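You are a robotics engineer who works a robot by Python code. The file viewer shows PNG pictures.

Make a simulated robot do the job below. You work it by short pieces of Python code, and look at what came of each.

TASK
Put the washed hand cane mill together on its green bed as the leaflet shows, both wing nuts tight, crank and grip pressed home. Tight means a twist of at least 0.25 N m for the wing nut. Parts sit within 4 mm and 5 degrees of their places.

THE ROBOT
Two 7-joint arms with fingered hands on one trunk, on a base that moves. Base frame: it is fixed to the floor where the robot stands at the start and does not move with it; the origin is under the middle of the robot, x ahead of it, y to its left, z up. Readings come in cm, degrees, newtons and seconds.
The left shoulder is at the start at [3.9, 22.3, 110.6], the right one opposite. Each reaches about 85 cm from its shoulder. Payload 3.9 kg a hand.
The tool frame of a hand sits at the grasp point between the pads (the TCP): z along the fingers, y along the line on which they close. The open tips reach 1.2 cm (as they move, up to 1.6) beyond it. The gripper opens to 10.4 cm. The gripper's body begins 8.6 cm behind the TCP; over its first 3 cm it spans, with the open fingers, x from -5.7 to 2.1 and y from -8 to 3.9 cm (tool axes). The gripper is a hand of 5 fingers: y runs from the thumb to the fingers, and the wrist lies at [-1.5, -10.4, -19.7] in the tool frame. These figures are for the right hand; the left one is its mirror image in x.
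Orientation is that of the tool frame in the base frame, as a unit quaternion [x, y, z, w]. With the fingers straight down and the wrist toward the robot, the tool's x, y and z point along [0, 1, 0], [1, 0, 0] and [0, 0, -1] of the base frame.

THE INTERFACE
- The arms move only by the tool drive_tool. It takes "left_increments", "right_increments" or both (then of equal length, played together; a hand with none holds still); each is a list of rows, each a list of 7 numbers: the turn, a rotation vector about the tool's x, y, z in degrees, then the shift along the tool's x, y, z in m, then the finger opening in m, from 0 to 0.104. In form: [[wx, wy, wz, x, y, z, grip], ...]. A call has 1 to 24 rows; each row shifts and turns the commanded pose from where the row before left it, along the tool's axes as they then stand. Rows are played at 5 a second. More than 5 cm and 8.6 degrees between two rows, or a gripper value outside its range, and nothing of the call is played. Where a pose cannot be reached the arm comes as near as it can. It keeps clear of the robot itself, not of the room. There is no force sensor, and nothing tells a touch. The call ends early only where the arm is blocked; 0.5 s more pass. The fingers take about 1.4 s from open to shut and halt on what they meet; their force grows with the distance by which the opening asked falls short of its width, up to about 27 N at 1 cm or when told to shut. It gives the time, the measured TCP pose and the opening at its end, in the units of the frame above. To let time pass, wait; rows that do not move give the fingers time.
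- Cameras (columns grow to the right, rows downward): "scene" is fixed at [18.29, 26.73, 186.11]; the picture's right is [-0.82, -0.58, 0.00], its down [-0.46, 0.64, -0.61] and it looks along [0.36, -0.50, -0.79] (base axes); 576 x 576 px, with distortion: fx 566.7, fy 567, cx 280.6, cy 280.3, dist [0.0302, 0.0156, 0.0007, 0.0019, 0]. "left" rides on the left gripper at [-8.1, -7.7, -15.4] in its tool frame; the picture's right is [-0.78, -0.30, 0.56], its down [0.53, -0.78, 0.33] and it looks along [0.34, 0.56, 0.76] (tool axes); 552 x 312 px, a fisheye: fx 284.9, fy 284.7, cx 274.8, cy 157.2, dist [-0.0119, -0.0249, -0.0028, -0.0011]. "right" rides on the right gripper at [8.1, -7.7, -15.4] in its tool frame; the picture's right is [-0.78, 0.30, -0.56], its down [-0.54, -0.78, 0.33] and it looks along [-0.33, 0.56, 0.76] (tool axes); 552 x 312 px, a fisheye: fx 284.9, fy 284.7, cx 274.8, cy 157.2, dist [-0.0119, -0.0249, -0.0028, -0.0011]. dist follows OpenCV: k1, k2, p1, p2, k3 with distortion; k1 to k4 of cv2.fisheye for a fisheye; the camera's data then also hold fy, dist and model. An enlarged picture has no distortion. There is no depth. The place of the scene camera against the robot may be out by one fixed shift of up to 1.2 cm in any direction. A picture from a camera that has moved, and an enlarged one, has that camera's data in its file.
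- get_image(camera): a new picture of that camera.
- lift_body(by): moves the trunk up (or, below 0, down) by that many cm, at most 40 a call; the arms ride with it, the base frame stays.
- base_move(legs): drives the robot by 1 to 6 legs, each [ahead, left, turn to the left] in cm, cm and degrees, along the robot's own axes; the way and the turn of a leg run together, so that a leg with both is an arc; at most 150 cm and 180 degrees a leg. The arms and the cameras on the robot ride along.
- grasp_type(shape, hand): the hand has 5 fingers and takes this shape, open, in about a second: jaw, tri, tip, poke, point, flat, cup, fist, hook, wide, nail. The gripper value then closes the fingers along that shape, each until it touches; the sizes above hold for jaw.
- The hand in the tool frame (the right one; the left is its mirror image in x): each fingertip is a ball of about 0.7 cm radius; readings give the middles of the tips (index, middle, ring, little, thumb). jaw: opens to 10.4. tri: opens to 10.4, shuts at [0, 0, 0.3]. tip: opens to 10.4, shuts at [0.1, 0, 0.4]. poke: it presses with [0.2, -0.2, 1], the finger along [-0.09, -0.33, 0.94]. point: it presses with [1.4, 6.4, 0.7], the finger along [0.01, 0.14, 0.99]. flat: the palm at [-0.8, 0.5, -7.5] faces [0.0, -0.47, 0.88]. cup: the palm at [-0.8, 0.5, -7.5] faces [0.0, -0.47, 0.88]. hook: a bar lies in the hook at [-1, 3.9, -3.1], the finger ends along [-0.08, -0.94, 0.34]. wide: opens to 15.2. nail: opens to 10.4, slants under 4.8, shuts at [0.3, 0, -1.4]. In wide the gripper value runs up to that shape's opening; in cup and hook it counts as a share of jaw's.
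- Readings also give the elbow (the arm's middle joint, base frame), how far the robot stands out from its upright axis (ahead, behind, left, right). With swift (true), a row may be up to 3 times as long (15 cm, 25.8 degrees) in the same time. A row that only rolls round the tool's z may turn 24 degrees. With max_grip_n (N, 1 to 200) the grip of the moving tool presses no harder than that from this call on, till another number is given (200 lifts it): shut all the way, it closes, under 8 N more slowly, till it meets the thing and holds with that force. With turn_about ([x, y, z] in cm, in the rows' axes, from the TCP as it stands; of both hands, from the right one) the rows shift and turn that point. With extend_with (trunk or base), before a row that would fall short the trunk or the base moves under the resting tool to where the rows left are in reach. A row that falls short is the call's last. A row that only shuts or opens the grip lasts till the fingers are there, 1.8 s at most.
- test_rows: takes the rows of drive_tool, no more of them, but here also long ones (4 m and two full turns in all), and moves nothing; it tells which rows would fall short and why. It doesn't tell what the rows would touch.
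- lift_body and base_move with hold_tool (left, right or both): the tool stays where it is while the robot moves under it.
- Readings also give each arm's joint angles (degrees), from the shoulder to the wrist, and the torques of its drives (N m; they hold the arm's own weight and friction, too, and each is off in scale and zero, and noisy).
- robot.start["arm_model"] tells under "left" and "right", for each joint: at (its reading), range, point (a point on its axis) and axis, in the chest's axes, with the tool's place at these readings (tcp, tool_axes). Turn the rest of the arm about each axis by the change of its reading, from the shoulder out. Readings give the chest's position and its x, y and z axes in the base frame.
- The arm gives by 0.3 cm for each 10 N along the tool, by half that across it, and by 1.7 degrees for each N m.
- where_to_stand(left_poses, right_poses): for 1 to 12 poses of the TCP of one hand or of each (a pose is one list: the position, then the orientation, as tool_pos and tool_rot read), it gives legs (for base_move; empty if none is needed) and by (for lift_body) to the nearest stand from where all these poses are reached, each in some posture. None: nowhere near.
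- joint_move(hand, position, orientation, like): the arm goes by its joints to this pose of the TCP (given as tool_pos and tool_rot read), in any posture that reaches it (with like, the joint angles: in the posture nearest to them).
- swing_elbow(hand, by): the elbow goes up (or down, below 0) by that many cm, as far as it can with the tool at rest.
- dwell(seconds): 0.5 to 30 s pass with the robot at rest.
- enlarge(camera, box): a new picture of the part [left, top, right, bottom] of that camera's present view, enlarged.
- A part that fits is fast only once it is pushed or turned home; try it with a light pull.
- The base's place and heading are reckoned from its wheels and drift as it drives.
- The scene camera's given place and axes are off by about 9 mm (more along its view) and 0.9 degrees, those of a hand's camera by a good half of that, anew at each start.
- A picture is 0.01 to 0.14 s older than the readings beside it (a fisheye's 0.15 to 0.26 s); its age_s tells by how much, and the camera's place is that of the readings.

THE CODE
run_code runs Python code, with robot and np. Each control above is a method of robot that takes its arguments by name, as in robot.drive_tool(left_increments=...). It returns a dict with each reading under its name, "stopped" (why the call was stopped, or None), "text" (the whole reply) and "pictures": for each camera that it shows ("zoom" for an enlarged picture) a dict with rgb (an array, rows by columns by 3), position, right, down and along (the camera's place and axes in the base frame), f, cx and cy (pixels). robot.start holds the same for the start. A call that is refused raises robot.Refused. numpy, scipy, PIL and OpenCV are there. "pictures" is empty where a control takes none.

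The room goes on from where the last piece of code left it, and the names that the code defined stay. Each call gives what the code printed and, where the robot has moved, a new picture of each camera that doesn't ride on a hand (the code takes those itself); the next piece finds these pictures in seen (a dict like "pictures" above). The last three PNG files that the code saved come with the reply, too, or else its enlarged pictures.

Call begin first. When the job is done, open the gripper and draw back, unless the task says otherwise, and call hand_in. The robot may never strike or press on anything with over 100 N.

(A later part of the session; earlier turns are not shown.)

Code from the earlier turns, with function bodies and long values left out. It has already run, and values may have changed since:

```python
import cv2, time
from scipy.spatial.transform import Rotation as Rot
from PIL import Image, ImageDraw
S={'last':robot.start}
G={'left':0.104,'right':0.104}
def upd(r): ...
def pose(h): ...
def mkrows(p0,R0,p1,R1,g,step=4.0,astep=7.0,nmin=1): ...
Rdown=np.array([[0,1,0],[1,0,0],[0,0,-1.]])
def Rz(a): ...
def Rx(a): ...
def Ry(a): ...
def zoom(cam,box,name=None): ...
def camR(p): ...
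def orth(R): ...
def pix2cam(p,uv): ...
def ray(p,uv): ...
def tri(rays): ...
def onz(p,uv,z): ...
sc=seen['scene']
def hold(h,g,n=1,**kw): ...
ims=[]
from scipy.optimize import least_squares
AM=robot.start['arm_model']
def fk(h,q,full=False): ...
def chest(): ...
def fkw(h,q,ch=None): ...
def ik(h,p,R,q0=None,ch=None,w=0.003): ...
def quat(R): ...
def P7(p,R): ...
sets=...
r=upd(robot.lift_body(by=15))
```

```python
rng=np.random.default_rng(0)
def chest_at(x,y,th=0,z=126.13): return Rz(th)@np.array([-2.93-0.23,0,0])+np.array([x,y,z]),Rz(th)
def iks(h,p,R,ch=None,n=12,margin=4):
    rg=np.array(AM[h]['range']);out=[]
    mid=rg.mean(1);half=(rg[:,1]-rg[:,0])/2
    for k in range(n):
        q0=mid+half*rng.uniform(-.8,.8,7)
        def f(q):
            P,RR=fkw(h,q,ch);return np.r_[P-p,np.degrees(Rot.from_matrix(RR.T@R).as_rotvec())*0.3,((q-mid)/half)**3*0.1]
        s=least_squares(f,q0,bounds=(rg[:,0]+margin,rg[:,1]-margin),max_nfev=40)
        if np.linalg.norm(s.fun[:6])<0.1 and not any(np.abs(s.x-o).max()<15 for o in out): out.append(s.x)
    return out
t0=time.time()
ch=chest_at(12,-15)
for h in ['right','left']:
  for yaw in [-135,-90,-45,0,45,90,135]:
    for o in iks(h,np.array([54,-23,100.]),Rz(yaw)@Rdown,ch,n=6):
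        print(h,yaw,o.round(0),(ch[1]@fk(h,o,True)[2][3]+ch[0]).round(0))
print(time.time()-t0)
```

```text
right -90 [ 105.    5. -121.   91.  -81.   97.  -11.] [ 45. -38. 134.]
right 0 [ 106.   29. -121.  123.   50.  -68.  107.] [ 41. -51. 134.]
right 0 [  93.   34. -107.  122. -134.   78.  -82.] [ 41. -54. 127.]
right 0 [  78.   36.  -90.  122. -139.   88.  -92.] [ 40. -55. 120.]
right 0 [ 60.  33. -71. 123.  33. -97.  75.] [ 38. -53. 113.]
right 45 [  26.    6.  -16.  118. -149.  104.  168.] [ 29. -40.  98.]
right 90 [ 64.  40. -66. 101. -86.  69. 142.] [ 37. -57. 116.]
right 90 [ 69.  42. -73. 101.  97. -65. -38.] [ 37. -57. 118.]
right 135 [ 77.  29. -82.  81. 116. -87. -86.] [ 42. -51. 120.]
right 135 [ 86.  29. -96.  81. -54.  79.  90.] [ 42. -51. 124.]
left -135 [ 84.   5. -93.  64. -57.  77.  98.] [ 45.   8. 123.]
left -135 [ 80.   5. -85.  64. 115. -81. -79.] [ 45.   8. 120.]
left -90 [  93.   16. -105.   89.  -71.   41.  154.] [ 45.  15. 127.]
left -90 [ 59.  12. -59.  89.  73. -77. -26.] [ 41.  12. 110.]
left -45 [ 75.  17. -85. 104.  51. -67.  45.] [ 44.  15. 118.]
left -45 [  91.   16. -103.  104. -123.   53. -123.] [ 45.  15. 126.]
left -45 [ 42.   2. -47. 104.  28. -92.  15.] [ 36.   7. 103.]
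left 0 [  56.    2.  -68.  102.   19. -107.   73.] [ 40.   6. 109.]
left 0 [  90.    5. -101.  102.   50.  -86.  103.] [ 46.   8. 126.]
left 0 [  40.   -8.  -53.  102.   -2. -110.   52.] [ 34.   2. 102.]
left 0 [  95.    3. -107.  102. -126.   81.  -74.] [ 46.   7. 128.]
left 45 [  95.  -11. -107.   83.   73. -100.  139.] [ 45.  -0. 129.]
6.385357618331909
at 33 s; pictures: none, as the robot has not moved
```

```python
def st(h=None):
    r=S['last']
    for hh in ([h] if h else ['left','right']):
        p,R=pose(hh);e=Rot.from_matrix(R@Rdown.T).as_euler('zyx',degrees=True)
        print(hh,p,'ypr',e,'w',r[hh+'_grip_width'],'q',np.array(r[hh+'_joint angles']).round(0),'el',np.array(r[hh+'_elbow']).round(0),'t',r['time_s'],r.get('stopped'))
def play(h,rows,test=True,**kw):
    for i in range(0,len(rows),24):
        c=rows[i:i+24]
        if test:
            t=robot.test_rows(**{h+'_increments':c})['text']
            if not t.startswith('every row'):
                print('NOT PLAYED:',t); raise RuntimeError('unreachable')
        r=upd(robot.drive_tool(**{h+'_increments':c},**kw))
        if r['stopped']: print('STOPPED',r['stopped']); raise RuntimeError('stopped')
    G[h]=rows[-1][6]
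    return r
def move(h,p=None,R=None,g=None,step=4.0,astep=7.0,test=True,**kw):
    p0,R0=pose(h)
    return play(h,mkrows(p0,R0,p0 if p is None else np.array(p,float),R0 if R is None else R,G[h] if g is None else g,step,astep),test,**kw)
def rel(h,d,g=None,step=4.0,**kw):
    p0,R0=pose(h); return move(h,p0+np.array(d,float),None,g,step,**kw)
def Y(a): return Rz(a)@Rdown
r=upd(robot.base_move(legs=[[8,-15,0]])); print(r['text'])
```

```text
time_s: 34.6
left_tool_pos: [42.96, 27.05, 140.13]
left_tool_rot: [0.708, 0.706, 0.001, -0.001]
left_grip_width: 10.21
left_shape: tri
left_fingertips: [[-0.85, 5.79, 0.26], [0.88, 5.84, 0.35], [2.53, -0.72, -5.52], [3.56, -0.76, -6.24], [0.0, -5.98, 0.19]]
left_joint angles: [122.8, 69.6, -60.9, 92.9, 89.7, -115.2, 22.8]
left_joint torques: [7.5, -5.01, 3.75, -0.14, -0.57, 0.61, -0.09]
left_elbow: [19.82, 37.78, 133.74]
right_tool_pos: [39.13, -49.37, 140.66]
right_tool_rot: [0.709, 0.705, 0.002, -0.002]
right_grip_width: 10.18
right_shape: tri
right_fingertips: [[0.89, 5.75, 0.25], [-0.78, 5.88, 0.39], [-2.53, -0.76, -5.59], [-3.63, -0.88, -6.19], [0.02, -5.94, 0.19]]
right_joint angles: [12.7, 123.3, 32.2, 104.4, -60.0, 86.0, -150.4]
right_joint torques: [3.74, 6.78, 6.21, -5.36, -0.2, -0.8, -0.01]
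right_elbow: [6.57, -64.12, 144.84]
trunk travel left (down, up): [-37.5, 1.6]
robot x, y, heading: [7.93, -14.83, -0.4]
stands out: [42.6, 31.5, 59.1, 57.2]
chest position: [4.98, -15.07, 126.02]
chest axes: [[1.0, -0.0032, -0.0017], [0.0032, 1.0, 0.001], [0.0017, -0.001, 1.0]]
at 35 s; pictures: scene
```

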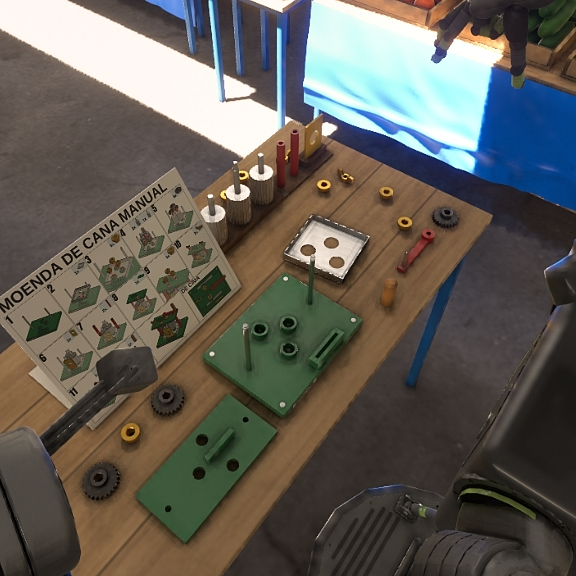

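```python
for o in iks('right',np.array([48,-45,128.]),Y(20),n=10): print(o.round(0))
r=upd(robot.joint_move(hand='right',position=[48,-45,128],orientation=quat(Y(20)),like=[100,50,-80,110,65,-95,50])); st()
move('left',[40,30,118],Y(-10)); st()
```

```text
[114.  71. -76. 111.  97. -87.  23.]
[ 114.   71.  -76.  111.  -83.   87. -157.]
[ 163.  -19.  136.  111. -114.  -64.  -86.]
left [ 43.    27.16 140.09] ypr [-0.16  0.08  0.08] w 10.21 q [ 122.   69.  -60.   93.   89. -116.   23.] el [ 19.  37. 134.] t 40.1 None
right [ 48.08 -45.06 127.92] ypr [19.95 -0.25 -0.04] w 10.18 q [102.  70. -62. 111.  94. -91.  24.] el [ 21. -67. 130.] t 40.1 None
left [ 40.01  29.92 118.14] ypr [-10.07  -0.22  -0.26] w 10.21 q [ 99. 104. -73. 119.  97. -76.   7.] el [  4.  40. 126.] t 41.8 None
right [ 47.9  -44.97 128.13] ypr [19.95 -0.35 -0.1 ] w 10.18 q [104.  70. -63. 111.  95. -91.  24.] el [ 21. -67. 130.] t 41.8 None
at 42 s; pictures: scene
```

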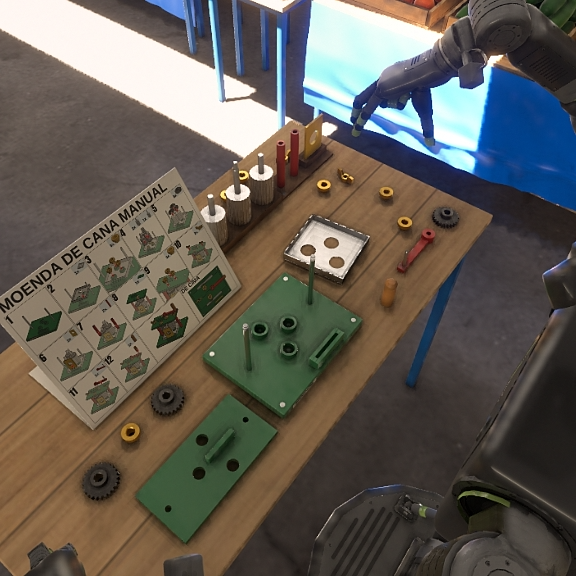

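```python
import pickle
MOUNT={'right':(np.array([8.1,-7.7,-15.4]),orth(np.array([[-0.78,0.30,-0.56],[-0.54,-0.78,0.33],[-0.33,0.56,0.76]]).T)),
       'left':(np.array([-8.1,-7.7,-15.4]),orth(np.array([[-0.78,-0.30,0.56],[0.53,-0.78,0.33],[0.34,0.56,0.76]]).T))}
CORR={c:np.zeros(6) for c in ['scene','left','right']}   # in camera frame: t(cm), rotvec(deg)
ODO=[np.eye(3),np.zeros(3)]   # world = ODO[0]@odo+ODO[1]
def compose(o,R,d): return o+R@d[:3], R@Rot.from_rotvec(np.radians(d[3:])).as_matrix()
class View:
    def __init__(s,cam,z):
        s.cam=cam;s.rgb=z['rgb'];s.f=z['f'];s.c=np.array([z['cx'],z['cy']])
        s.on=np.array(z['position'],float);s.Rn=orth(camR(z));s.d=np.zeros(6)
        s.odo=(ODO[0].copy(),ODO[1].copy())
        s.tool=pose(cam) if cam!='scene' else None
        s.t=S['last']['time_s']
    def pose(s,d=None,corr=None):
        o,R=compose(s.on,s.Rn,CORR[s.cam] if corr is None else corr)
        if s.cam!='scene': o,R=s.odo[0]@o+s.odo[1],s.odo[0]@R
        return compose(o,R,s.d if d is None else d)
    def proj(s,X,pz=None):
        o,R=pz or s.pose();Xc=(np.asarray(X,float)-o)@R
        return Xc[...,:2]/Xc[...,2:3]*s.f+s.c
    def ray(s,uv):
        o,R=s.pose();d=R@np.r_[(np.array(uv,float)-s.c)/s.f,1];return o,d/np.linalg.norm(d)
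    def onz(s,uv,z):
        o,d=s.ray(uv);return o+d*(z-o[2])/d[2]
def campose(cam):
    if cam=='scene':
        p=robot.start['pictures']['scene'];return compose(np.array(p['position']),orth(camR(p)),CORR['scene'])
    p,R=pose(cam);o,Rc=compose(p+R@MOUNT[cam][0],R@MOUNT[cam][1],CORR[cam]);return ODO[0]@o+ODO[1],ODO[0]@Rc
def fullproj(cam,X,pz=None):
    o,R=pz or campose(cam);Xc=(np.atleast_2d(X)-o)@R
    if cam=='scene':
        n=Xc[:,:2]/Xc[:,2:];r2=(n**2).sum(1)[:,None];return n*(1+0.0302*r2+0.0156*r2**2)*566.8+[280.6,280.3]
    r=np.linalg.norm(Xc[:,:2],axis=1);th=np.arctan2(r,Xc[:,2]);thd=th*(1-0.0119*th**2-0.0249*th**4-0.0028*th**6-0.0011*th**8)
    return Xc[:,:2]/r[:,None]*thd[:,None]*284.8+[274.8,157.2]
def look(cam,X,rad,name=None):
    X=np.array(X,float);o,R=campose(cam);uv=fullproj(cam,X)[0]
    f,W,H=(566.8,576,576) if cam=='scene' else (284.8,552,312)
    hw=max(f*rad/np.linalg.norm(X-o),W/12);hw=min(hw,H/2)
    uv=np.clip(uv,[hw,hw],[W-hw,H-hw]);b=np.round([uv[0]-hw,uv[1]-hw]).astype(int);w=int(round(2*hw))
    b=np.clip(b,0,[W-w,H-w])
    v=View(cam,zoom(cam,[b[0],b[1],b[0]+w,b[1]+w],name));return v
def sheet(ims,name,cols=2,scale=1):
    ims=[i.rgb if hasattr(i,'rgb') else i for i in ims]
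    H=max(i.shape[0] for i in ims);W=max(i.shape[1] for i in ims);n=len(ims);cols=min(cols,n);rows=-(-n//cols)
    o=np.zeros((rows*H,cols*W,3),np.uint8)
    for k,i in enumerate(ims): o[k//cols*H:k//cols*H+i.shape[0],k%cols*W:k%cols*W+i.shape[1]]=i
    im=Image.fromarray(o)
    if scale!=1: im=im.resize((int(o.shape[1]*scale),int(o.shape[0]*scale)),Image.LANCZOS)
    im.save(name)
SV={}
for k,(X,rad) in {'bed':([54,-23,92],18),'boss':([54,-23,90],7),'tray':([59.6,-50,88],10),'top':([49.5,1.4,88],15),'gl1':([63,13,88],7),'gl2':([63.5,4,88],7),'grip':([42,-49,90],7),'crank':([43,-63,88],8),'gr':([44,-71,88],7),'b23':([64,-70,88],9),'r1':([80,-38,97],9),'r2':([80,-48,97],9),'sp':([80,-67,95],10)}.items():
    SV[k]=look('scene',X,rad)
v=look('right',[54,-23,92],18)
p,R=pose('right');print(R.T@(v.on-p),R.T@v.Rn)
sheet([SV['bed'],v],'a.png')
```

```text
[  8.18  -7.7  -15.41] [[-0.78 -0.53 -0.33]
 [ 0.3  -0.78  0.56]
 [-0.56  0.33  0.76]]
at 42 s; pictures: a.png
```

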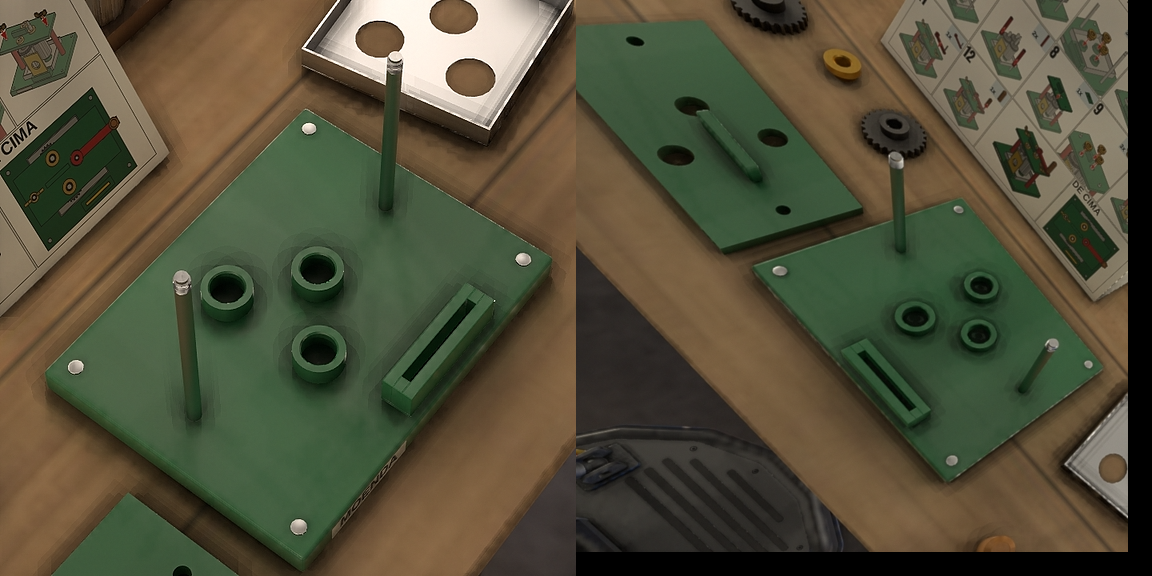

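```python
CAL=[]
def calrun(h,plist):
    for p,yaw,rx,ry in plist:
        R=Y(yaw)@Rx(rx)@Ry(ry)
        try: move(h,p,R)
        except RuntimeError as e: print('skip',p,yaw); continue
        robot.dwell(seconds=0.5); r=upd(robot.dwell(seconds=0.5))
        v=look(h,[54,-23,93],19); v.cmd=(np.array(p,float),R); CAL.append(v)
        pp,RR=pose(h); print(p,yaw,'err',pp-p,np.degrees(Rot.from_matrix(R.T@RR).as_rotvec()),'mount',RR.T@(v.on-pp))
calrun('right',[([50,-38,118],0,0,0),([46,-33,114],10,0,0),([52,-33,116],40,0,0),([55,-28,116],75,0,0),([56,-22,120],100,0,0),([52,-28,122],50,15,0),([52,-30,118],40,-15,0),([52,-32,118],30,0,18),([50,-30,118],30,0,-18),([58,-36,116],20,0,0)])
sheet(CAL,'a.png',cols=4,scale=0.6)
```

```text
[50, -38, 118] 0 err [-0.03 -0.17 -0.13] [ 0.4  -0.08  0.08] mount [  8.18  -7.73 -15.31]
[46, -33, 114] 10 err [-0.1  -0.15  0.  ] [ 0.    0.   -0.14] mount [  8.09  -7.71 -15.45]
[52, -33, 116] 40 err [0.11 0.35 0.09] [-0.36  0.04  0.05] mount [  8.01  -7.65 -15.32]
[55, -28, 116] 75 err [-0.03 -0.12 -0.06] [ 0.21 -0.14 -0.05] mount [  8.21  -7.81 -15.48]
[56, -22, 120] 100 err [ 0.1   0.16 -0.07] [-0.03  0.34  0.02] mount [  8.07  -7.71 -15.36]
[52, -28, 122] 50 err [-0.1  -0.15  0.08] [ 0.01 -0.09 -0.01] mount [  7.96  -7.54 -15.29]
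[52, -30, 118] 40 err [-0.05  0.05 -0.01] [-0.07  0.03  0.14] mount [  8.06  -7.67 -15.37]
[52, -32, 118] 30 err [ 0.19 -0.14 -0.06] [ 0.09 -0.11  0.05] mount [  8.14  -7.63 -15.38]
[50, -30, 118] 30 err [-0.13  0.09  0.03] [-0.07  0.12  0.15] mount [  8.07  -7.73 -15.44]
[58, -36, 116] 20 err [ 0.11  0.06 -0.25] [-0.19  0.13  0.05] mount [  8.06  -7.79 -15.4 ]
at 68 s; pictures: scene, a.png
```

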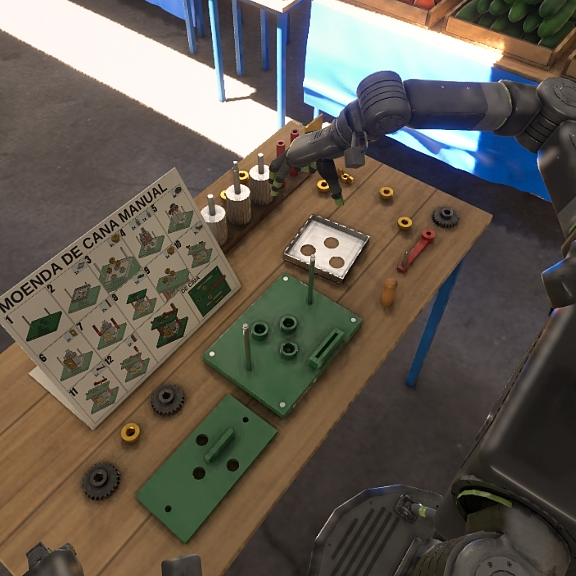

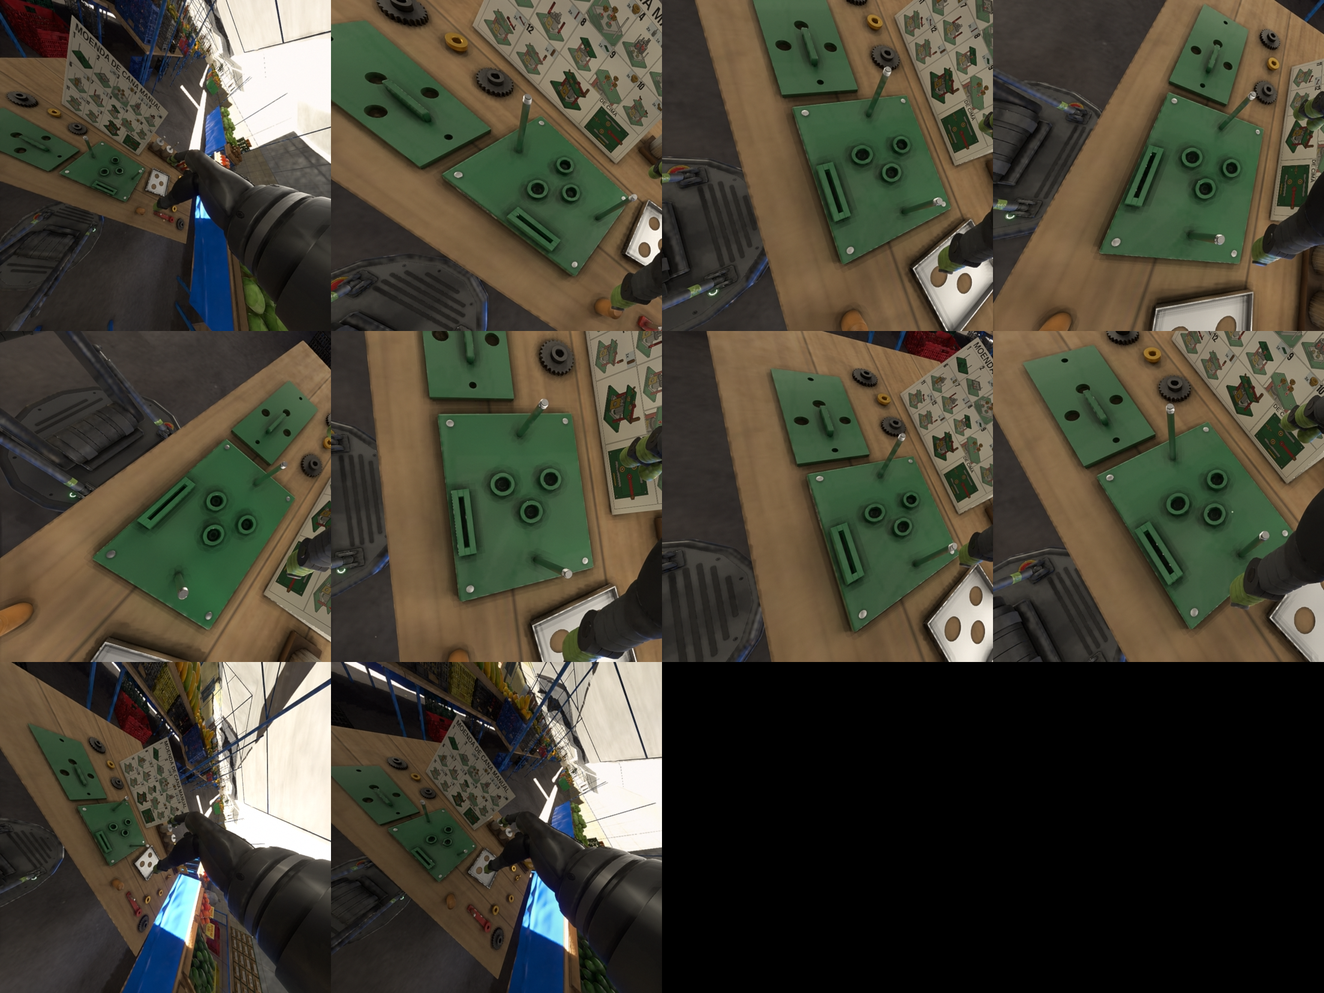

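```python
move('right',[52,-30,116],Y(50)); upd(robot.dwell(seconds=0.6))
vs=[look('right',X,3) for X in [[54,-23,90],[54,-33.4,104],[45,-11.5,89],[44,-26,90]]]
sheet(vs,'a.png')
v=look('right',[54,-23,93],16);CAL.append(v)
move('right',[45,-55,118],Y(20))
calrun('left',[([48,-8,116],-20,0,0),([50,-12,114],-45,0,0),([54,-17,116],-75,0,0),([55,-22,118],-100,0,0),([52,-17,120],-50,15,0),([52,-14,118],-40,-15,0),([52,-13,118],-30,0,-18),([50,-15,118],-50,0,15),([46,-14,114],-25,0,0)])
sheet(CAL[10:],'b.png',cols=4,scale=0.6)
```

```text
[48, -8, 116] -20 err [-0.41  0.33 -0.28] [ 0.32 -0.06 -0.21] mount [ -8.09  -7.77 -15.54]
[50, -12, 114] -45 err [ 0.28 -0.01 -0.01] [0.19 0.45 0.33] mount [ -8.2   -7.76 -15.52]
[54, -17, 116] -75 err [-0.02 -0.09  0.09] [-0.21 -0.14 -0.06] mount [ -8.19  -7.74 -15.72]
[55, -22, 118] -100 err [ 0.17  0.03 -0.04] [-0.25 -0.21  0.21] mount [ -8.31  -7.67 -15.45]
[52, -17, 120] -50 err [-0.19  0.01  0.23] [ 0.08  0.2  -0.26] mount [ -8.18  -7.9  -15.36]
[52, -14, 118] -40 err [-0.07 -0.13 -0.16] [-0.    0.34  0.17] mount [ -8.15  -7.76 -15.55]
[52, -13, 118] -30 err [-0.01  0.03  0.  ] [-0.29 -0.21 -0.25] mount [ -8.14  -7.74 -15.48]
[50, -15, 118] -50 err [0.14 0.05 0.06] [ 0.18 -0.38  0.05] mount [ -8.18  -7.77 -15.53]
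[46, -14, 114] -25 err [-0.17  0.02 -0.11] [-0.25  0.39  0.16] mount [ -8.17  -7.7  -15.45]
at 98 s; pictures: scene, a.png, b.png
```

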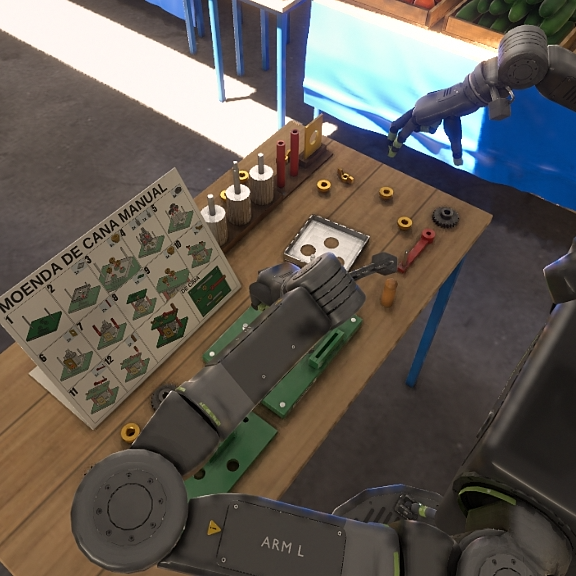

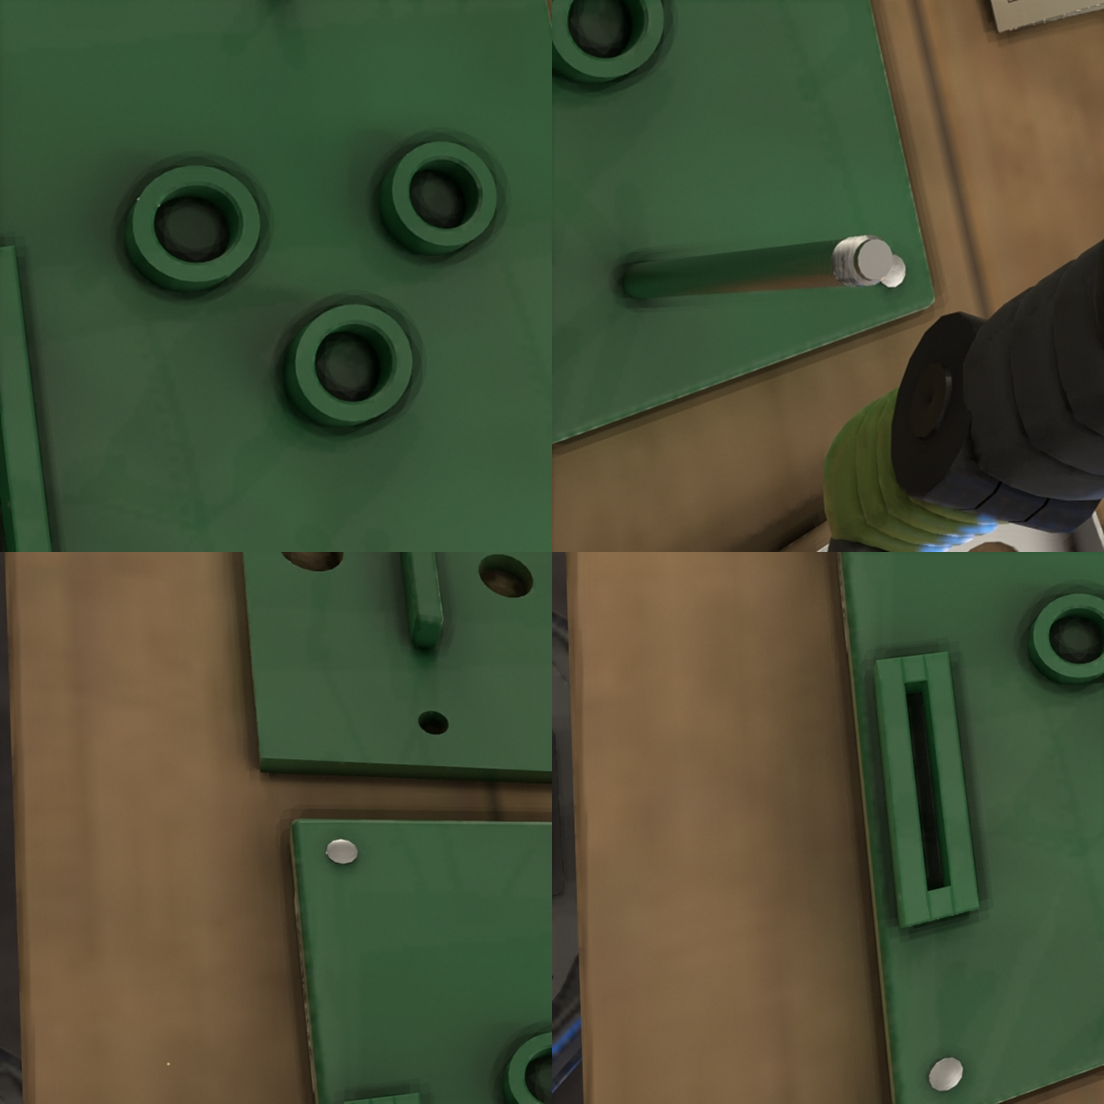

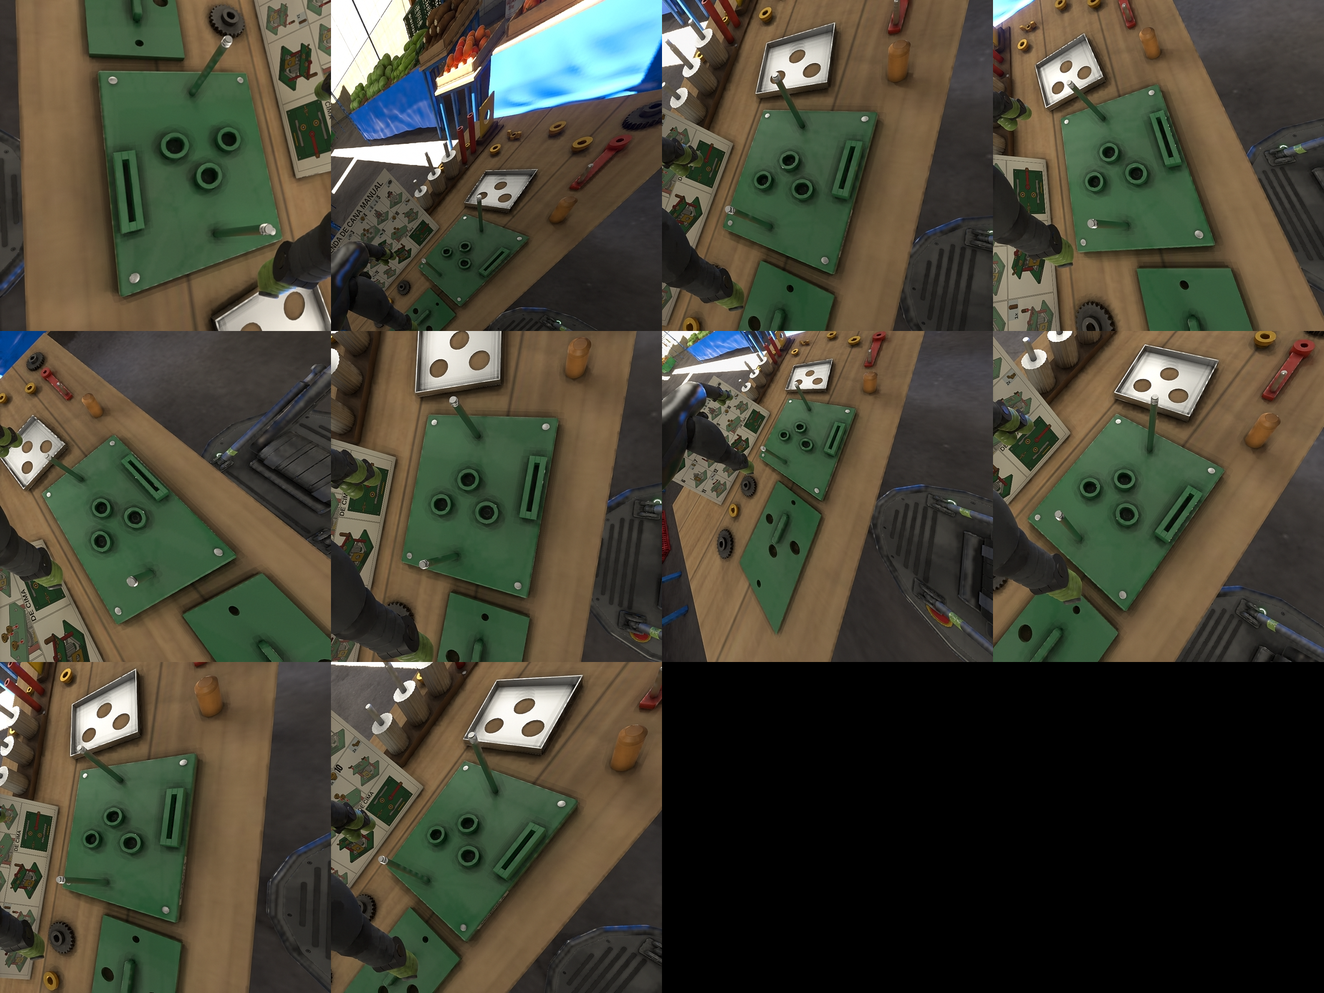

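```python
move('left',[42,28,118],Y(-15))
from scipy import ndimage as ndi
def blob(v,X,rad=2.0):
    uv=v.proj(X);o,R=v.pose();s=v.f/((np.array(X)-o)@R[:,2]);w=int(rad*s)+3
    x0,y0=int(uv[0])-w,int(uv[1])-w
    if x0<0 or y0<0 or x0+2*w>v.rgb.shape[1] or y0+2*w>v.rgb.shape[0]: return None
    c=v.rgb[y0:y0+2*w,x0:x0+2*w].astype(float);b=c[...,2]
    m=(b>0.5*(np.percentile(b,99.5)+np.median(b)))
    lab,n=ndi.label(m);best=None
    for i in range(1,n+1):
        mm=lab==i;a=mm.sum()/s**2
        if not 0.3<a<1.6: continue
        ring=ndi.binary_dilation(mm,iterations=3)&~ndi.binary_dilation(mm,iterations=2)
        if np.mean(c[ring][:,1]>c[ring][:,0]*1.1)<0.85: continue
        cy,cx=ndi.center_of_mass(mm);d=np.hypot(cx+x0-uv[0],cy+y0-uv[1])
        if best is None or d<best[0]: best=(d,np.array([cx+x0,cy+y0]))
    return None if best is None else best[1]
SCR=np.array([SV['bed'].onz(uv,89) for uv in [(298,527),(523,259),(309,128),(75,367)]]);print(SCR)
VS=[SV['bed']]+CAL
OBS=[(i,j,blob(v,SCR[j])) for i,v in enumerate(VS) for j in range(4)]
OBS=[o for o in OBS if o[2] is not None];print(len(OBS),[sum(o[0]==i for o in OBS) for i in range(len(VS))])
def unpack(x):
    return x[:12].reshape(4,3),{c:x[12+6*k:18+6*k] for k,c in enumerate(['scene','left','right'])},x[30:].reshape(-1,6)
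def res(x):
    P,C,D=unpack(x);pz=[v.pose(D[i] if i else np.zeros(6),C[v.cam]) for i,v in enumerate(VS)]
    r=[(VS[i].proj(P[j],pz[i])-uv)/0.5 for i,j,uv in OBS]
    return np.r_[np.ravel(r),(D/[.12,.12,.12,.15,.15,.15]).ravel(),C['scene']/[1,1,1,.9,.9,.9],C['left']/.5,C['right']/.5]
s=least_squares(res,np.r_[SCR.ravel(),np.zeros(18+6*len(VS))],loss='soft_l1')
P,C,D=unpack(s.x);print(P,C,D,np.abs(s.fun[:2*len(OBS)]).max(),sep='\n')
for c in C: CORR[c]=C[c].copy()
for i,v in enumerate(VS): v.d=D[i].copy()
SCR=P.copy()
```

```text
[[ 44.97 -11.3   89.  ]
 [ 43.95 -35.18  89.  ]
 [ 61.52 -35.98  89.  ]
 [ 62.53 -12.06  89.  ]]
74 [4, 4, 4, 3, 4, 1, 4, 3, 4, 3, 4, 3, 3, 4, 4, 4, 4, 4, 4, 3, 3]
[[ 45.38 -11.45  88.19]
 [ 44.76 -35.47  88.22]
 [ 62.45 -35.91  88.24]
 [ 63.04 -11.91  88.24]]
{'scene': array([ 0.73,  0.17,  0.03,  0.03, -0.69, -0.79]), 'left': array([ 0.02, -0.04, -0.18,  0.13,  0.14,  0.21]), 'right': array([-0.02, -0.04,  0.34, -0.22, -0.48,  0.04])}
[[ 0.   -0.    0.    0.   -0.   -0.  ]
 [ 0.02  0.05 -0.04 -0.03 -0.03 -0.08]
 [-0.02  0.01  0.   -0.05 -0.01  0.06]
 [-0.02 -0.01 -0.01 -0.02 -0.03  0.04]
 [ 0.02  0.01  0.08 -0.    0.04 -0.02]
 [-0.01 -0.01  0.    0.01 -0.01  0.  ]
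 [-0.03  0.01 -0.04 -0.01 -0.06 -0.04]
 [ 0.02 -0.01  0.02  0.03  0.03 -0.01]
 [-0.04  0.02  0.01 -0.02 -0.06 -0.02]
 [ 0.05 -0.04  0.01  0.03  0.06  0.05]
 [ 0.05  0.01  0.02 -0.01  0.08 -0.  ]
 [-0.04 -0.04 -0.02  0.05 -0.04  0.03]
 [ 0.04 -0.05  0.01  0.05  0.04 -0.01]
 [ 0.01  0.01 -0.05 -0.05  0.   -0.06]
 [ 0.    0.02  0.06 -0.01 -0.01 -0.02]
 [-0.02  0.03 -0.02 -0.04 -0.02  0.03]
 [-0.03 -0.08 -0.02  0.08 -0.04 -0.04]
 [ 0.06  0.01 -0.   -0.02  0.06 -0.03]
 [-0.04 -0.    0.    0.02 -0.    0.06]
 [-0.01  0.03  0.03 -0.01 -0.02  0.08]
 [-0.    0.01 -0.02 -0.01  0.01  0.01]]
1.3497614892326055
at 101 s; pictures: scene
```

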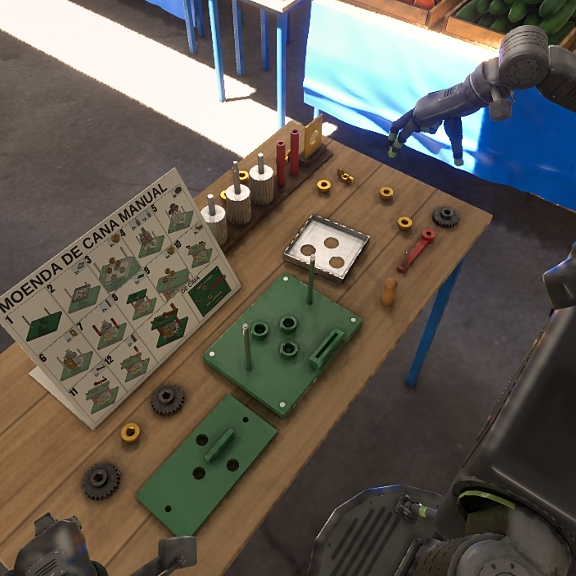

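```python
CH={'L':np.array([.33,.34,.33]),'G':np.array([-1,1,0.]),'Y':np.array([.7,.3,-1.]),'R':np.array([1,-1,0.]),'B':np.array([0,0,1.])}
def circ(c,r,pol=None,n=36,R=None,arc=None):
    # pol: (channel, sign) sign=+1 : inside is higher ; arc: 'near'/'far'/None
    a=np.linspace(0,2*np.pi,n,endpoint=False);N=np.c_[np.cos(a),np.sin(a),0*a];T=np.c_[-np.sin(a),np.cos(a),0*a]
    if R is not None: N=N@R.T;T=T@R.T
    return dict(P=np.array(c,float)+r*N,T=T,N=N,pol=pol,arc=arc)
def seg(a,b,pol=None,n=12,N=None):
    a=np.array(a,float);b=np.array(b,float);t=np.linspace(.06,.94,n)[:,None];T=np.tile((b-a)/np.linalg.norm(b-a),(n,1))
    N=np.cross(T,[0,0,1]) if N is None else np.tile(N,(n,1))
    return dict(P=a+(b-a)*t,T=T,N=N,pol=pol,arc=None)
def cylsil(a,b,r,o,pol=None,n=10):
    a=np.array(a,float);b=np.array(b,float);ax=(b-a)/np.linalg.norm(b-a);w=o-a;w=w-ax*(w@ax);d=np.linalg.norm(w);w/=d;u=np.cross(ax,w)
    c=r/d;s_=np.sqrt(1-c*c)
    return [seg(a+r*(c*w+k*s_*u),b+r*(c*w+k*s_*u),pol,n,N=c*w+k*s_*u) for k in(1,-1)]
def measure(v,pz,pr,wcm,thr=2.0):
    o,R=pz;P=pr['P'];dep=(P-o)@R[:,2];uv=v.proj(P,pz);t=v.proj(P+pr['T']*.01,pz)-uv;t/=np.linalg.norm(t,axis=1)[:,None]+1e-12
    nrm=np.c_[t[:,1],-t[:,0]];nn=v.proj(P+pr['N']*.01,pz)-uv;nrm*=np.sign((nn*nrm).sum(1))[:,None]
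    sc_=v.f/max(np.mean(dep),1);w=max(2.5,wcm*sc_);s=np.arange(-np.ceil(w)-1,np.ceil(w)+1.01,0.5)
    if not hasattr(v,'sm'): v.sm=cv2.GaussianBlur(v.rgb.astype(np.float32),(0,0),0.8)
    pf=0
    for k in(-1.2,0,1.2):
        Q=(uv+t*k)[:,None,:]+nrm[:,None,:]*s[None,:,None]
        pf=pf+cv2.remap(v.sm,Q[...,0].astype(np.float32),Q[...,1].astype(np.float32),cv2.INTER_CUBIC,borderMode=cv2.BORDER_REPLICATE)/3
    g=pf[:,2:]-pf[:,:-2];ss=s[1:-1]
    sc2=np.linalg.norm(g,axis=2)/1.7 if pr['pol'] is None else -(g@CH[pr['pol'][0]])*pr['pol'][1]
    i=np.argmax(sc2*np.exp(-.5*(ss/(w*0.9))**2),axis=1);idx=np.arange(len(P))
    for _ in range(2):
        i=np.clip(i,1,len(ss)-2);i=i+np.argmax(np.c_[sc2[idx,i-1],sc2[idx,i],sc2[idx,i+1]],axis=1)-1
    ok=(i>0)&(i<len(ss)-1);i=np.clip(i,1,len(ss)-2);a,b,c=sc2[idx,i-1],sc2[idx,i],sc2[idx,i+1]
    off=ss[i]+0.5*np.clip(0.5*(a-c)/np.minimum(a-2*b+c,-1e-6),-1,1)
    H,W=v.rgb.shape[:2];m=uv+nrm*off[:,None]
    ok&=(b>thr)&(dep>1)&(m[:,0]>3)&(m[:,1]>3)&(m[:,0]<W-4)&(m[:,1]<H-4)
    if pr['arc']:
        e=o-P;e[:,2]=0;e/=np.linalg.norm(e,axis=1)[:,None];dd=(e*pr['N']).sum(1)
        ok&=(dd>-0.05) if pr['arc']=='near' else (dd<0.05)
    if pr.get('mask') is not None: ok&=pr['mask']
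    return m,nrm,ok
def efit(model,x0,views,ws=(.3,.15,.08,.06),posef=None,prior=None,sig=0.6,verbose=True,thr=2.0):
    # model(x,view,pose)->list of prims ; posef(x,i,view)->pose
    x=np.array(x0,float);pf=posef or (lambda x,i,v:v.pose())
    for w in ws:
        M=[]
        for i,v in enumerate(views):
            pz=pf(x,i,v);ms=[measure(v,pz,p,w,thr) for p in model(x,v,pz)]
            M.append([np.concatenate(k) for k in zip(*ms)] if ms else None)
        def rs(x):
            r=[]
            for i,v in enumerate(views):
                if M[i] is None: continue
                pz=pf(x,i,v);P=np.concatenate([p['P'] for p in model(x,v,pz)]);m,n,ok=M[i]
                r.append(((v.proj(P[ok],pz)-m[ok])*n[ok]).sum(1)/sig)
            r=np.concatenate(r);r=np.sign(r)*np.sqrt(np.log1p(r*r/fs**2))*fs
            return r if prior is None else np.r_[r,prior(x)]
        fs=max(1.0,w*10)
        s=least_squares(rs,x,max_nfev=15,x_scale='jac');x=s.x
    n=sum(m[2].sum() for m in M if m is not None);r=s.fun[:n]
    try: sd=np.sqrt(np.diag(np.linalg.inv(s.jac.T@s.jac)))
    except Exception: sd=np.full(len(x),np.nan)
    efit.M=M;efit.sd=sd;efit.inl=float(np.mean(np.abs(r)<1.2));efit.n=int(n)
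    if verbose: print('fit n',n,'inl %.2f'%efit.inl,'med px %.2f'%(np.median(np.abs(r))*sig))
    return x
def draw(v,prims,pz=None,crop=None,size=552,col=(255,0,255),pts=None):
    H,W=v.rgb.shape[:2];uvs=[v.proj(p['P'],pz) for p in prims]
    if crop is None: x0,y0,w=0,0,max(H,W)
    else:
        U=np.concatenate(uvs);c=(U.min(0)+U.max(0))/2;w=max(np.ptp(U,axis=0).max()*crop,40);x0,y0=c-w/2
    k=size/w;A=np.array([[k,0,-x0*k],[0,k,-y0*k]]);im=cv2.warpAffine(v.rgb,A,(size,size),flags=cv2.INTER_CUBIC).copy()
    for uv in uvs:
        for q in (uv-[x0,y0])*k:
            if np.all(np.abs(q)<5000): cv2.circle(im,(int(q[0]*16),int(q[1]*16)),14,col,-1,cv2.LINE_AA,4)
    return im
GV=[VS[i] for i in [0,2,3,4,5,6,7,8,11,13,14,15,16,18,19,20]]
b=SV['bed']
BOSS=[]
for uv in [(319,351),(227,290),(318,271)]:
    X=b.onz(uv,89.6)
    mod=lambda x,v,pz:[circ(x[:3],x[3],('L',1)),circ(x[:3],x[4],('L',-1))]
    x=efit(mod,[*X,1.6,1.0],GV,ws=(.5,.3,.15,.08));print(x,efit.sd);BOSS.append(x)
STUD=[]
for ub,ut in [((193,415),(181,276)),((386,208),(394,56))]:
    X=b.onz(ub,88.1);o,d=b.ray(ut);t=(X[:2]-o[:2])@d[:2]/(d[:2]@d[:2]);print(X,o+d*t);STUD.append(o+d*t)
sheet([draw(v,sum([mod(x,v,0) for x in BOSS],[])+[circ(s_,0.38) for s_ in STUD],crop=1.2) for v in [GV[0],GV[8],GV[3],GV[11]]],'a.png')
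```

```text
fit n 1152 inl 0.99 med px 0.16
[ 51.14 -21.41  89.38   1.7    1.14] [0.   0.   0.01 0.   0.  ]
fit n 1152 inl 0.99 med px 0.16
[ 58.53 -21.6   89.41   1.7    1.14] [0.01 0.   0.01 0.   0.  ]
fit n 1152 inl 0.99 med px 0.15
[ 54.72 -26.21  89.4    1.7    1.14] [0.   0.   0.01 0.   0.  ]
[ 54.98 -13.61  88.1 ] [ 54.95 -13.64 103.6 ]
[ 54.32 -33.57  88.1 ] [ 54.44 -33.5  103.77]
at 101 s; pictures: a.png
```

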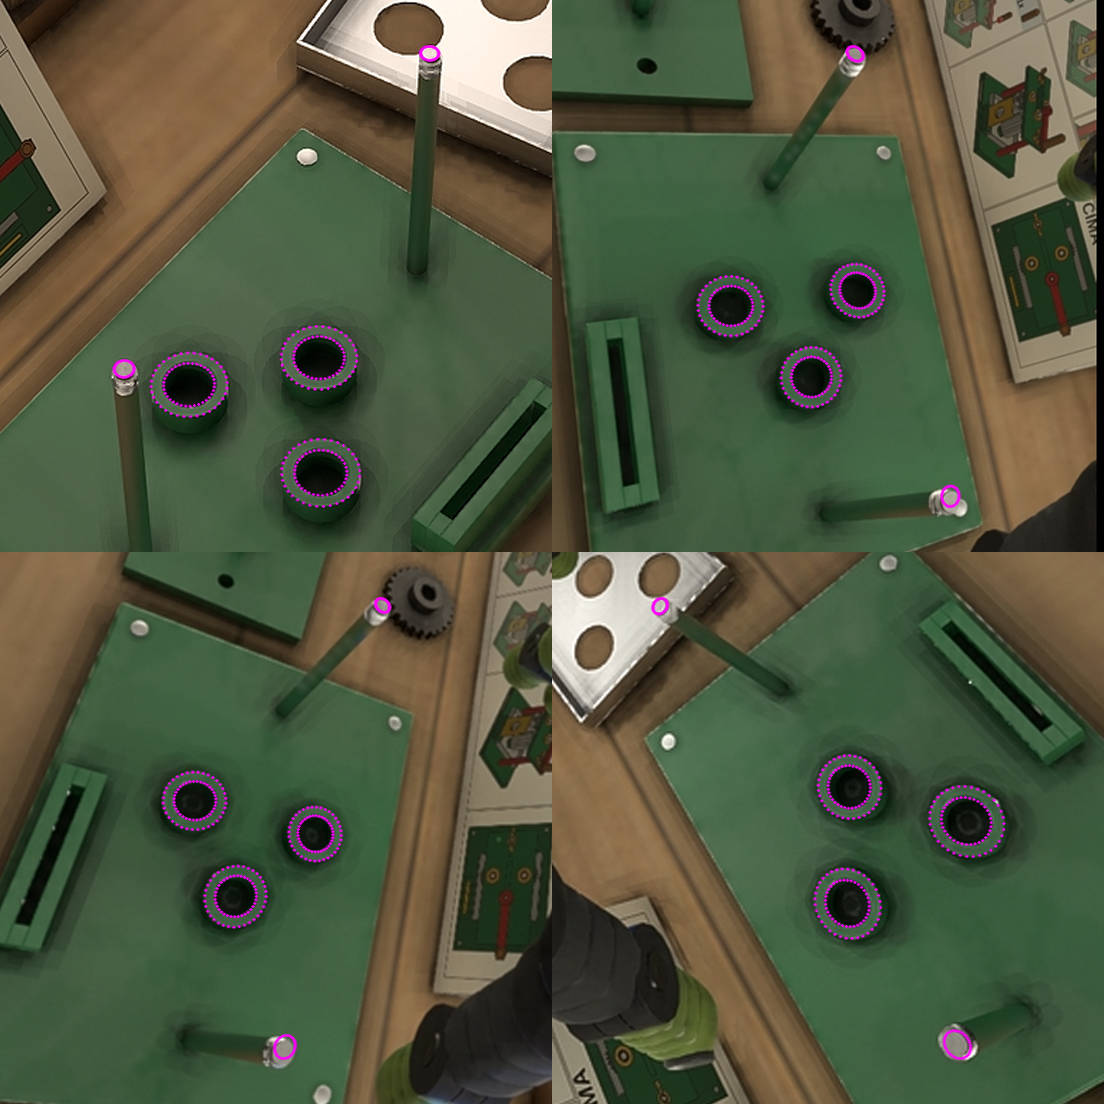

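```python
for k in SV: SV[k].d=np.zeros(6)
sheet([SV['tray'],SV['top']],'a.png')
TH=[];PH=[]
tv=SV['tray']
for uv,box in [((190,288),0),((354,358),0),((324,246),0)]:
    X=onz({**sc,'position':campose('scene')[0],'right':campose('scene')[1][:,0],'down':campose('scene')[1][:,1],'along':campose('scene')[1][:,2]},(275+uv[0]/5.76,200+uv[1]/5.76),86.9)
    mod=lambda x,v,pz:[circ(x[:3],x[3],('B',-1))]
    x=efit(mod,[*X,1.8],[tv]+[VS[i] for i in [4,13,14,16,18,19,20]],ws=(.6,.3,.15,.08));print(x,efit.sd);TH.append(x)
def sconz(uv,z):
    o,R=campose('scene');return onz({**sc,'position':o,'right':R[:,0],'down':R[:,1],'along':R[:,2]},uv,z)
for uv,r in [((259,182),1.1),((370,272),1.1),((248,301),1.1),((415,110),.55),((137,427),.55)]:
    X=sconz((130+uv[0]/3.6,390+uv[1]/3.6),87.6)
    mod=lambda x,v,pz:[circ(x[:3],x[3],('L',-1))]
    x=efit(mod,[*X,r],[SV['top']]+[VS[i] for i in [2,3,4,6,7,8,11,17,20]],ws=(.5,.3,.15,.08));print(x,efit.sd);PH.append(x)
for k in range(2):
    mod=lambda x,v,pz:cylsil([x[0],x[1],89],[x[0],x[1],102],x[2],pz[0],None,16)
    x=efit(mod,[*STUD[k][:2],0.5],GV,ws=(.3,.15,.08));print(x,efit.sd)
    x2=efit(lambda y,v,pz:[circ([x[0],x[1],y[0]],y[1],None,24)],[103.7,.38],GV,ws=(.15,.08,.05));print(x2)
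    STUD[k]=np.array([x[0],x[1],x2[0]])
```

```text
fit n 263 inl 1.00 med px 0.12
[ 64.09 -47.    86.25   1.8 ] [0.02 0.03 0.04 0.  ]
fit n 258 inl 1.00 med px 0.12
[ 56.73 -47.88  86.24   1.8 ] [0.02 0.03 0.04 0.  ]
fit n 244 inl 1.00 med px 0.13
[ 61.01 -52.22  86.12   1.8 ] [0.03 0.05 0.06 0.  ]
fit n 312 inl 0.93 med px 0.17
[53.29  2.36 87.23  1.1 ] [0.01 0.01 0.01 0.  ]
fit n 287 inl 0.97 med px 0.17
[45.89  2.6  87.22  1.11] [0.01 0.01 0.01 0.  ]
fit n 245 inl 0.93 med px 0.21
[49.74  7.18 87.21  1.11] [0.01 0.01 0.01 0.  ]
fit n 360 inl 0.97 med px 0.13
[49.34 -5.33 87.23  0.52] [0.01 0.01 0.01 0.  ]
fit n 183 inl 0.91 med px 0.24
[49.97 14.68 87.2   0.52] [0.01 0.01 0.01 0.01]
fit n 508 inl 0.97 med px 0.21
[ 55.04 -13.71   0.46] [0. 0. 0.]
fit n 384 inl 0.77 med px 0.41
[103.47   0.45]
fit n 508 inl 0.96 med px 0.12
[ 54.53 -33.72   0.47] [0.01 0.   0.  ]
fit n 382 inl 0.86 med px 0.35
[103.56   0.4 ]
at 101 s; pictures: a.png
```

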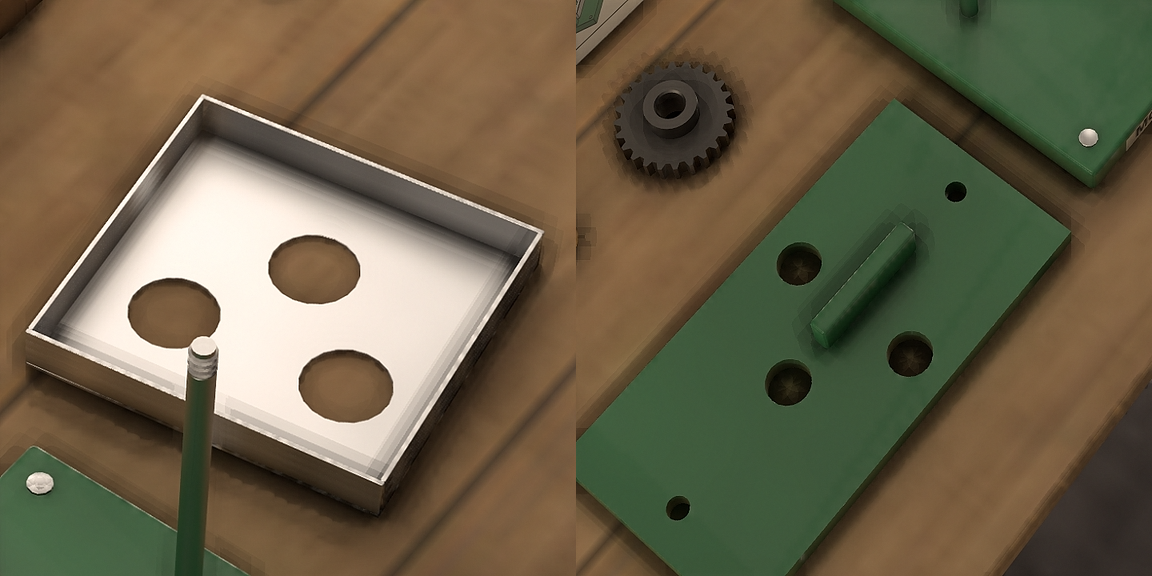

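```python
BV=[SV['bed'],SV['tray'],SV['top'],SV['boss']]+[VS[i] for i in [2,3,4,5,6,7,8,11,13,14,15,16,17,18,19,20]]
NS=4
f0=np.r_[np.ravel([b[:2] for b in BOSS]),89.4,np.ravel([t[:2] for t in TH]),86.25,np.ravel([t[:2] for t in PH]),87.22,np.ravel([s_[:2] for s_ in STUD]),SCR[:,:2].ravel(),88.2,0.5]
nf=len(f0)
def bamodel(x,v,pz):
    pr=[]
    for k in range(3): pr+=[circ([*x[2*k:2*k+2],x[6]],1.7,('L',1),24),circ([*x[2*k:2*k+2],x[6]],1.14,('L',-1),16),circ([*x[7+2*k:9+2*k],x[13]],1.8,('B',-1),24)]
    for k in range(5): pr.append(circ([*x[14+2*k:16+2*k],x[24]],1.105 if k<3 else .52,('L',-1),16))
    for k in range(2): pr+=cylsil([*x[25+2*k:27+2*k],90],[*x[25+2*k:27+2*k],102],.47,pz[0],None,10)
    for k in range(4): pr.append(circ([*x[29+2*k:31+2*k],x[37]],x[38],('B',1),16))
    return pr
# measure once, then solve with sparse structure
from scipy.sparse import lil_matrix
def bapose(x,i,v):
    k=['scene','left','right'].index(v.cam)
    return v.pose(np.zeros(6) if i<NS else x[nf+18+6*(i-NS):nf+24+6*(i-NS)],x[nf+6*k:nf+6*k+6])
x=np.r_[f0,CORR['scene'],CORR['left'],CORR['right'],np.ravel([v.d for v in BV[NS:]])]
t0=time.time()
for w in (.15,.07):
    M=[]
    for i,v in enumerate(BV):
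        pz=bapose(x,i,v);M.append([np.concatenate(k) for k in zip(*[measure(v,pz,p,w,4) for p in bamodel(x,v,pz)])])
    def rs(x):
        r=[]
        for i,v in enumerate(BV):
            pz=bapose(x,i,v);P=np.concatenate([p['P'] for p in bamodel(x,v,pz)]);m,n,ok=M[i]
            r.append(((v.proj(P[ok],pz)-m[ok])*n[ok]).sum(1)/.5)
        r=np.concatenate(r);r=np.sign(r)*np.sqrt(np.log1p(r*r))
        return np.r_[r,x[nf:nf+6]/.9,x[nf+6:nf+18]/.5,(x[nf+18:].reshape(-1,6)/[.06,.06,.06,.08,.08,.08]).ravel()]
    for it in range(4):
        r0=rs(x);J=np.array([(rs(x+1e-4*e)-r0)/1e-4 for e in np.eye(len(x))]).T
        x=x-np.linalg.lstsq(J,r0,rcond=None)[0]
    print(np.median(np.abs(r0))*.5,time.time()-t0)
np.set_printoptions(precision=3)
print(x[:nf],x[nf:nf+18].reshape(3,6),x[nf+18:].reshape(-1,6).std(0),sep='\n')
print(np.sqrt(np.diag(np.linalg.inv(J.T@J)))[nf:nf+18])
for k,c in enumerate(['scene','left','right']): CORR[c]=x[nf+6*k:nf+6*k+6].copy()
for i,v in enumerate(BV[NS:]): v.d=x[nf+18+6*i:nf+24+6*i].copy()
BOSS=np.c_[x[:6].reshape(3,2),[x[6]]*3];TH=np.c_[x[7:13].reshape(3,2),[x[13]]*3];PH=np.c_[x[14:24].reshape(5,2),[x[24]]*5];STUD=np.c_[x[25:29].reshape(2,2),[103.5]*2];SCR=np.c_[x[29:37].reshape(4,2),[x[37]]*4];SCRR=x[38]
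from scipy.spatial.distance import pdist
print(pdist(BOSS),pdist(TH),pdist(PH[:3]),pdist(PH[3:]),pdist(STUD),pdist(SCR))
```

```text
0.10902078569127537 23.995557069778442
0.10484548253212242 46.19548487663269
[ 51.14  -21.401  58.546 -21.611  54.712 -26.212  89.372  64.065 -47.048  56.693 -47.898  60.918 -52.154  86.153  53.357   2.363  45.957   2.626
  49.825   7.198  49.386  -5.304  50.092  14.692  87.24   55.066 -13.709  54.508 -33.728  45.409 -11.408  44.727 -35.449  62.448 -35.943  63.118
 -11.912  88.147   0.487]
[[ 0.498  0.185  0.165  0.029 -0.578 -0.627]
 [ 0.056 -0.081 -0.189  0.109  0.108  0.369]
 [-0.032 -0.087  0.309 -0.319 -0.471  0.178]]
[0.041 0.044 0.055 0.028 0.038 0.047]
[0.129 0.102 0.103 0.042 0.075 0.094 0.062 0.055 0.084 0.074 0.055 0.094 0.062 0.055 0.083 0.073 0.057 0.095]
[7.409 5.993 5.989] [7.421 5.998 5.998] [7.406 5.988 5.989] [20.008] [20.027] [24.05  29.871 17.716 17.728 29.87  24.04 ]
at 101 s; pictures: none, as the robot has not moved
```

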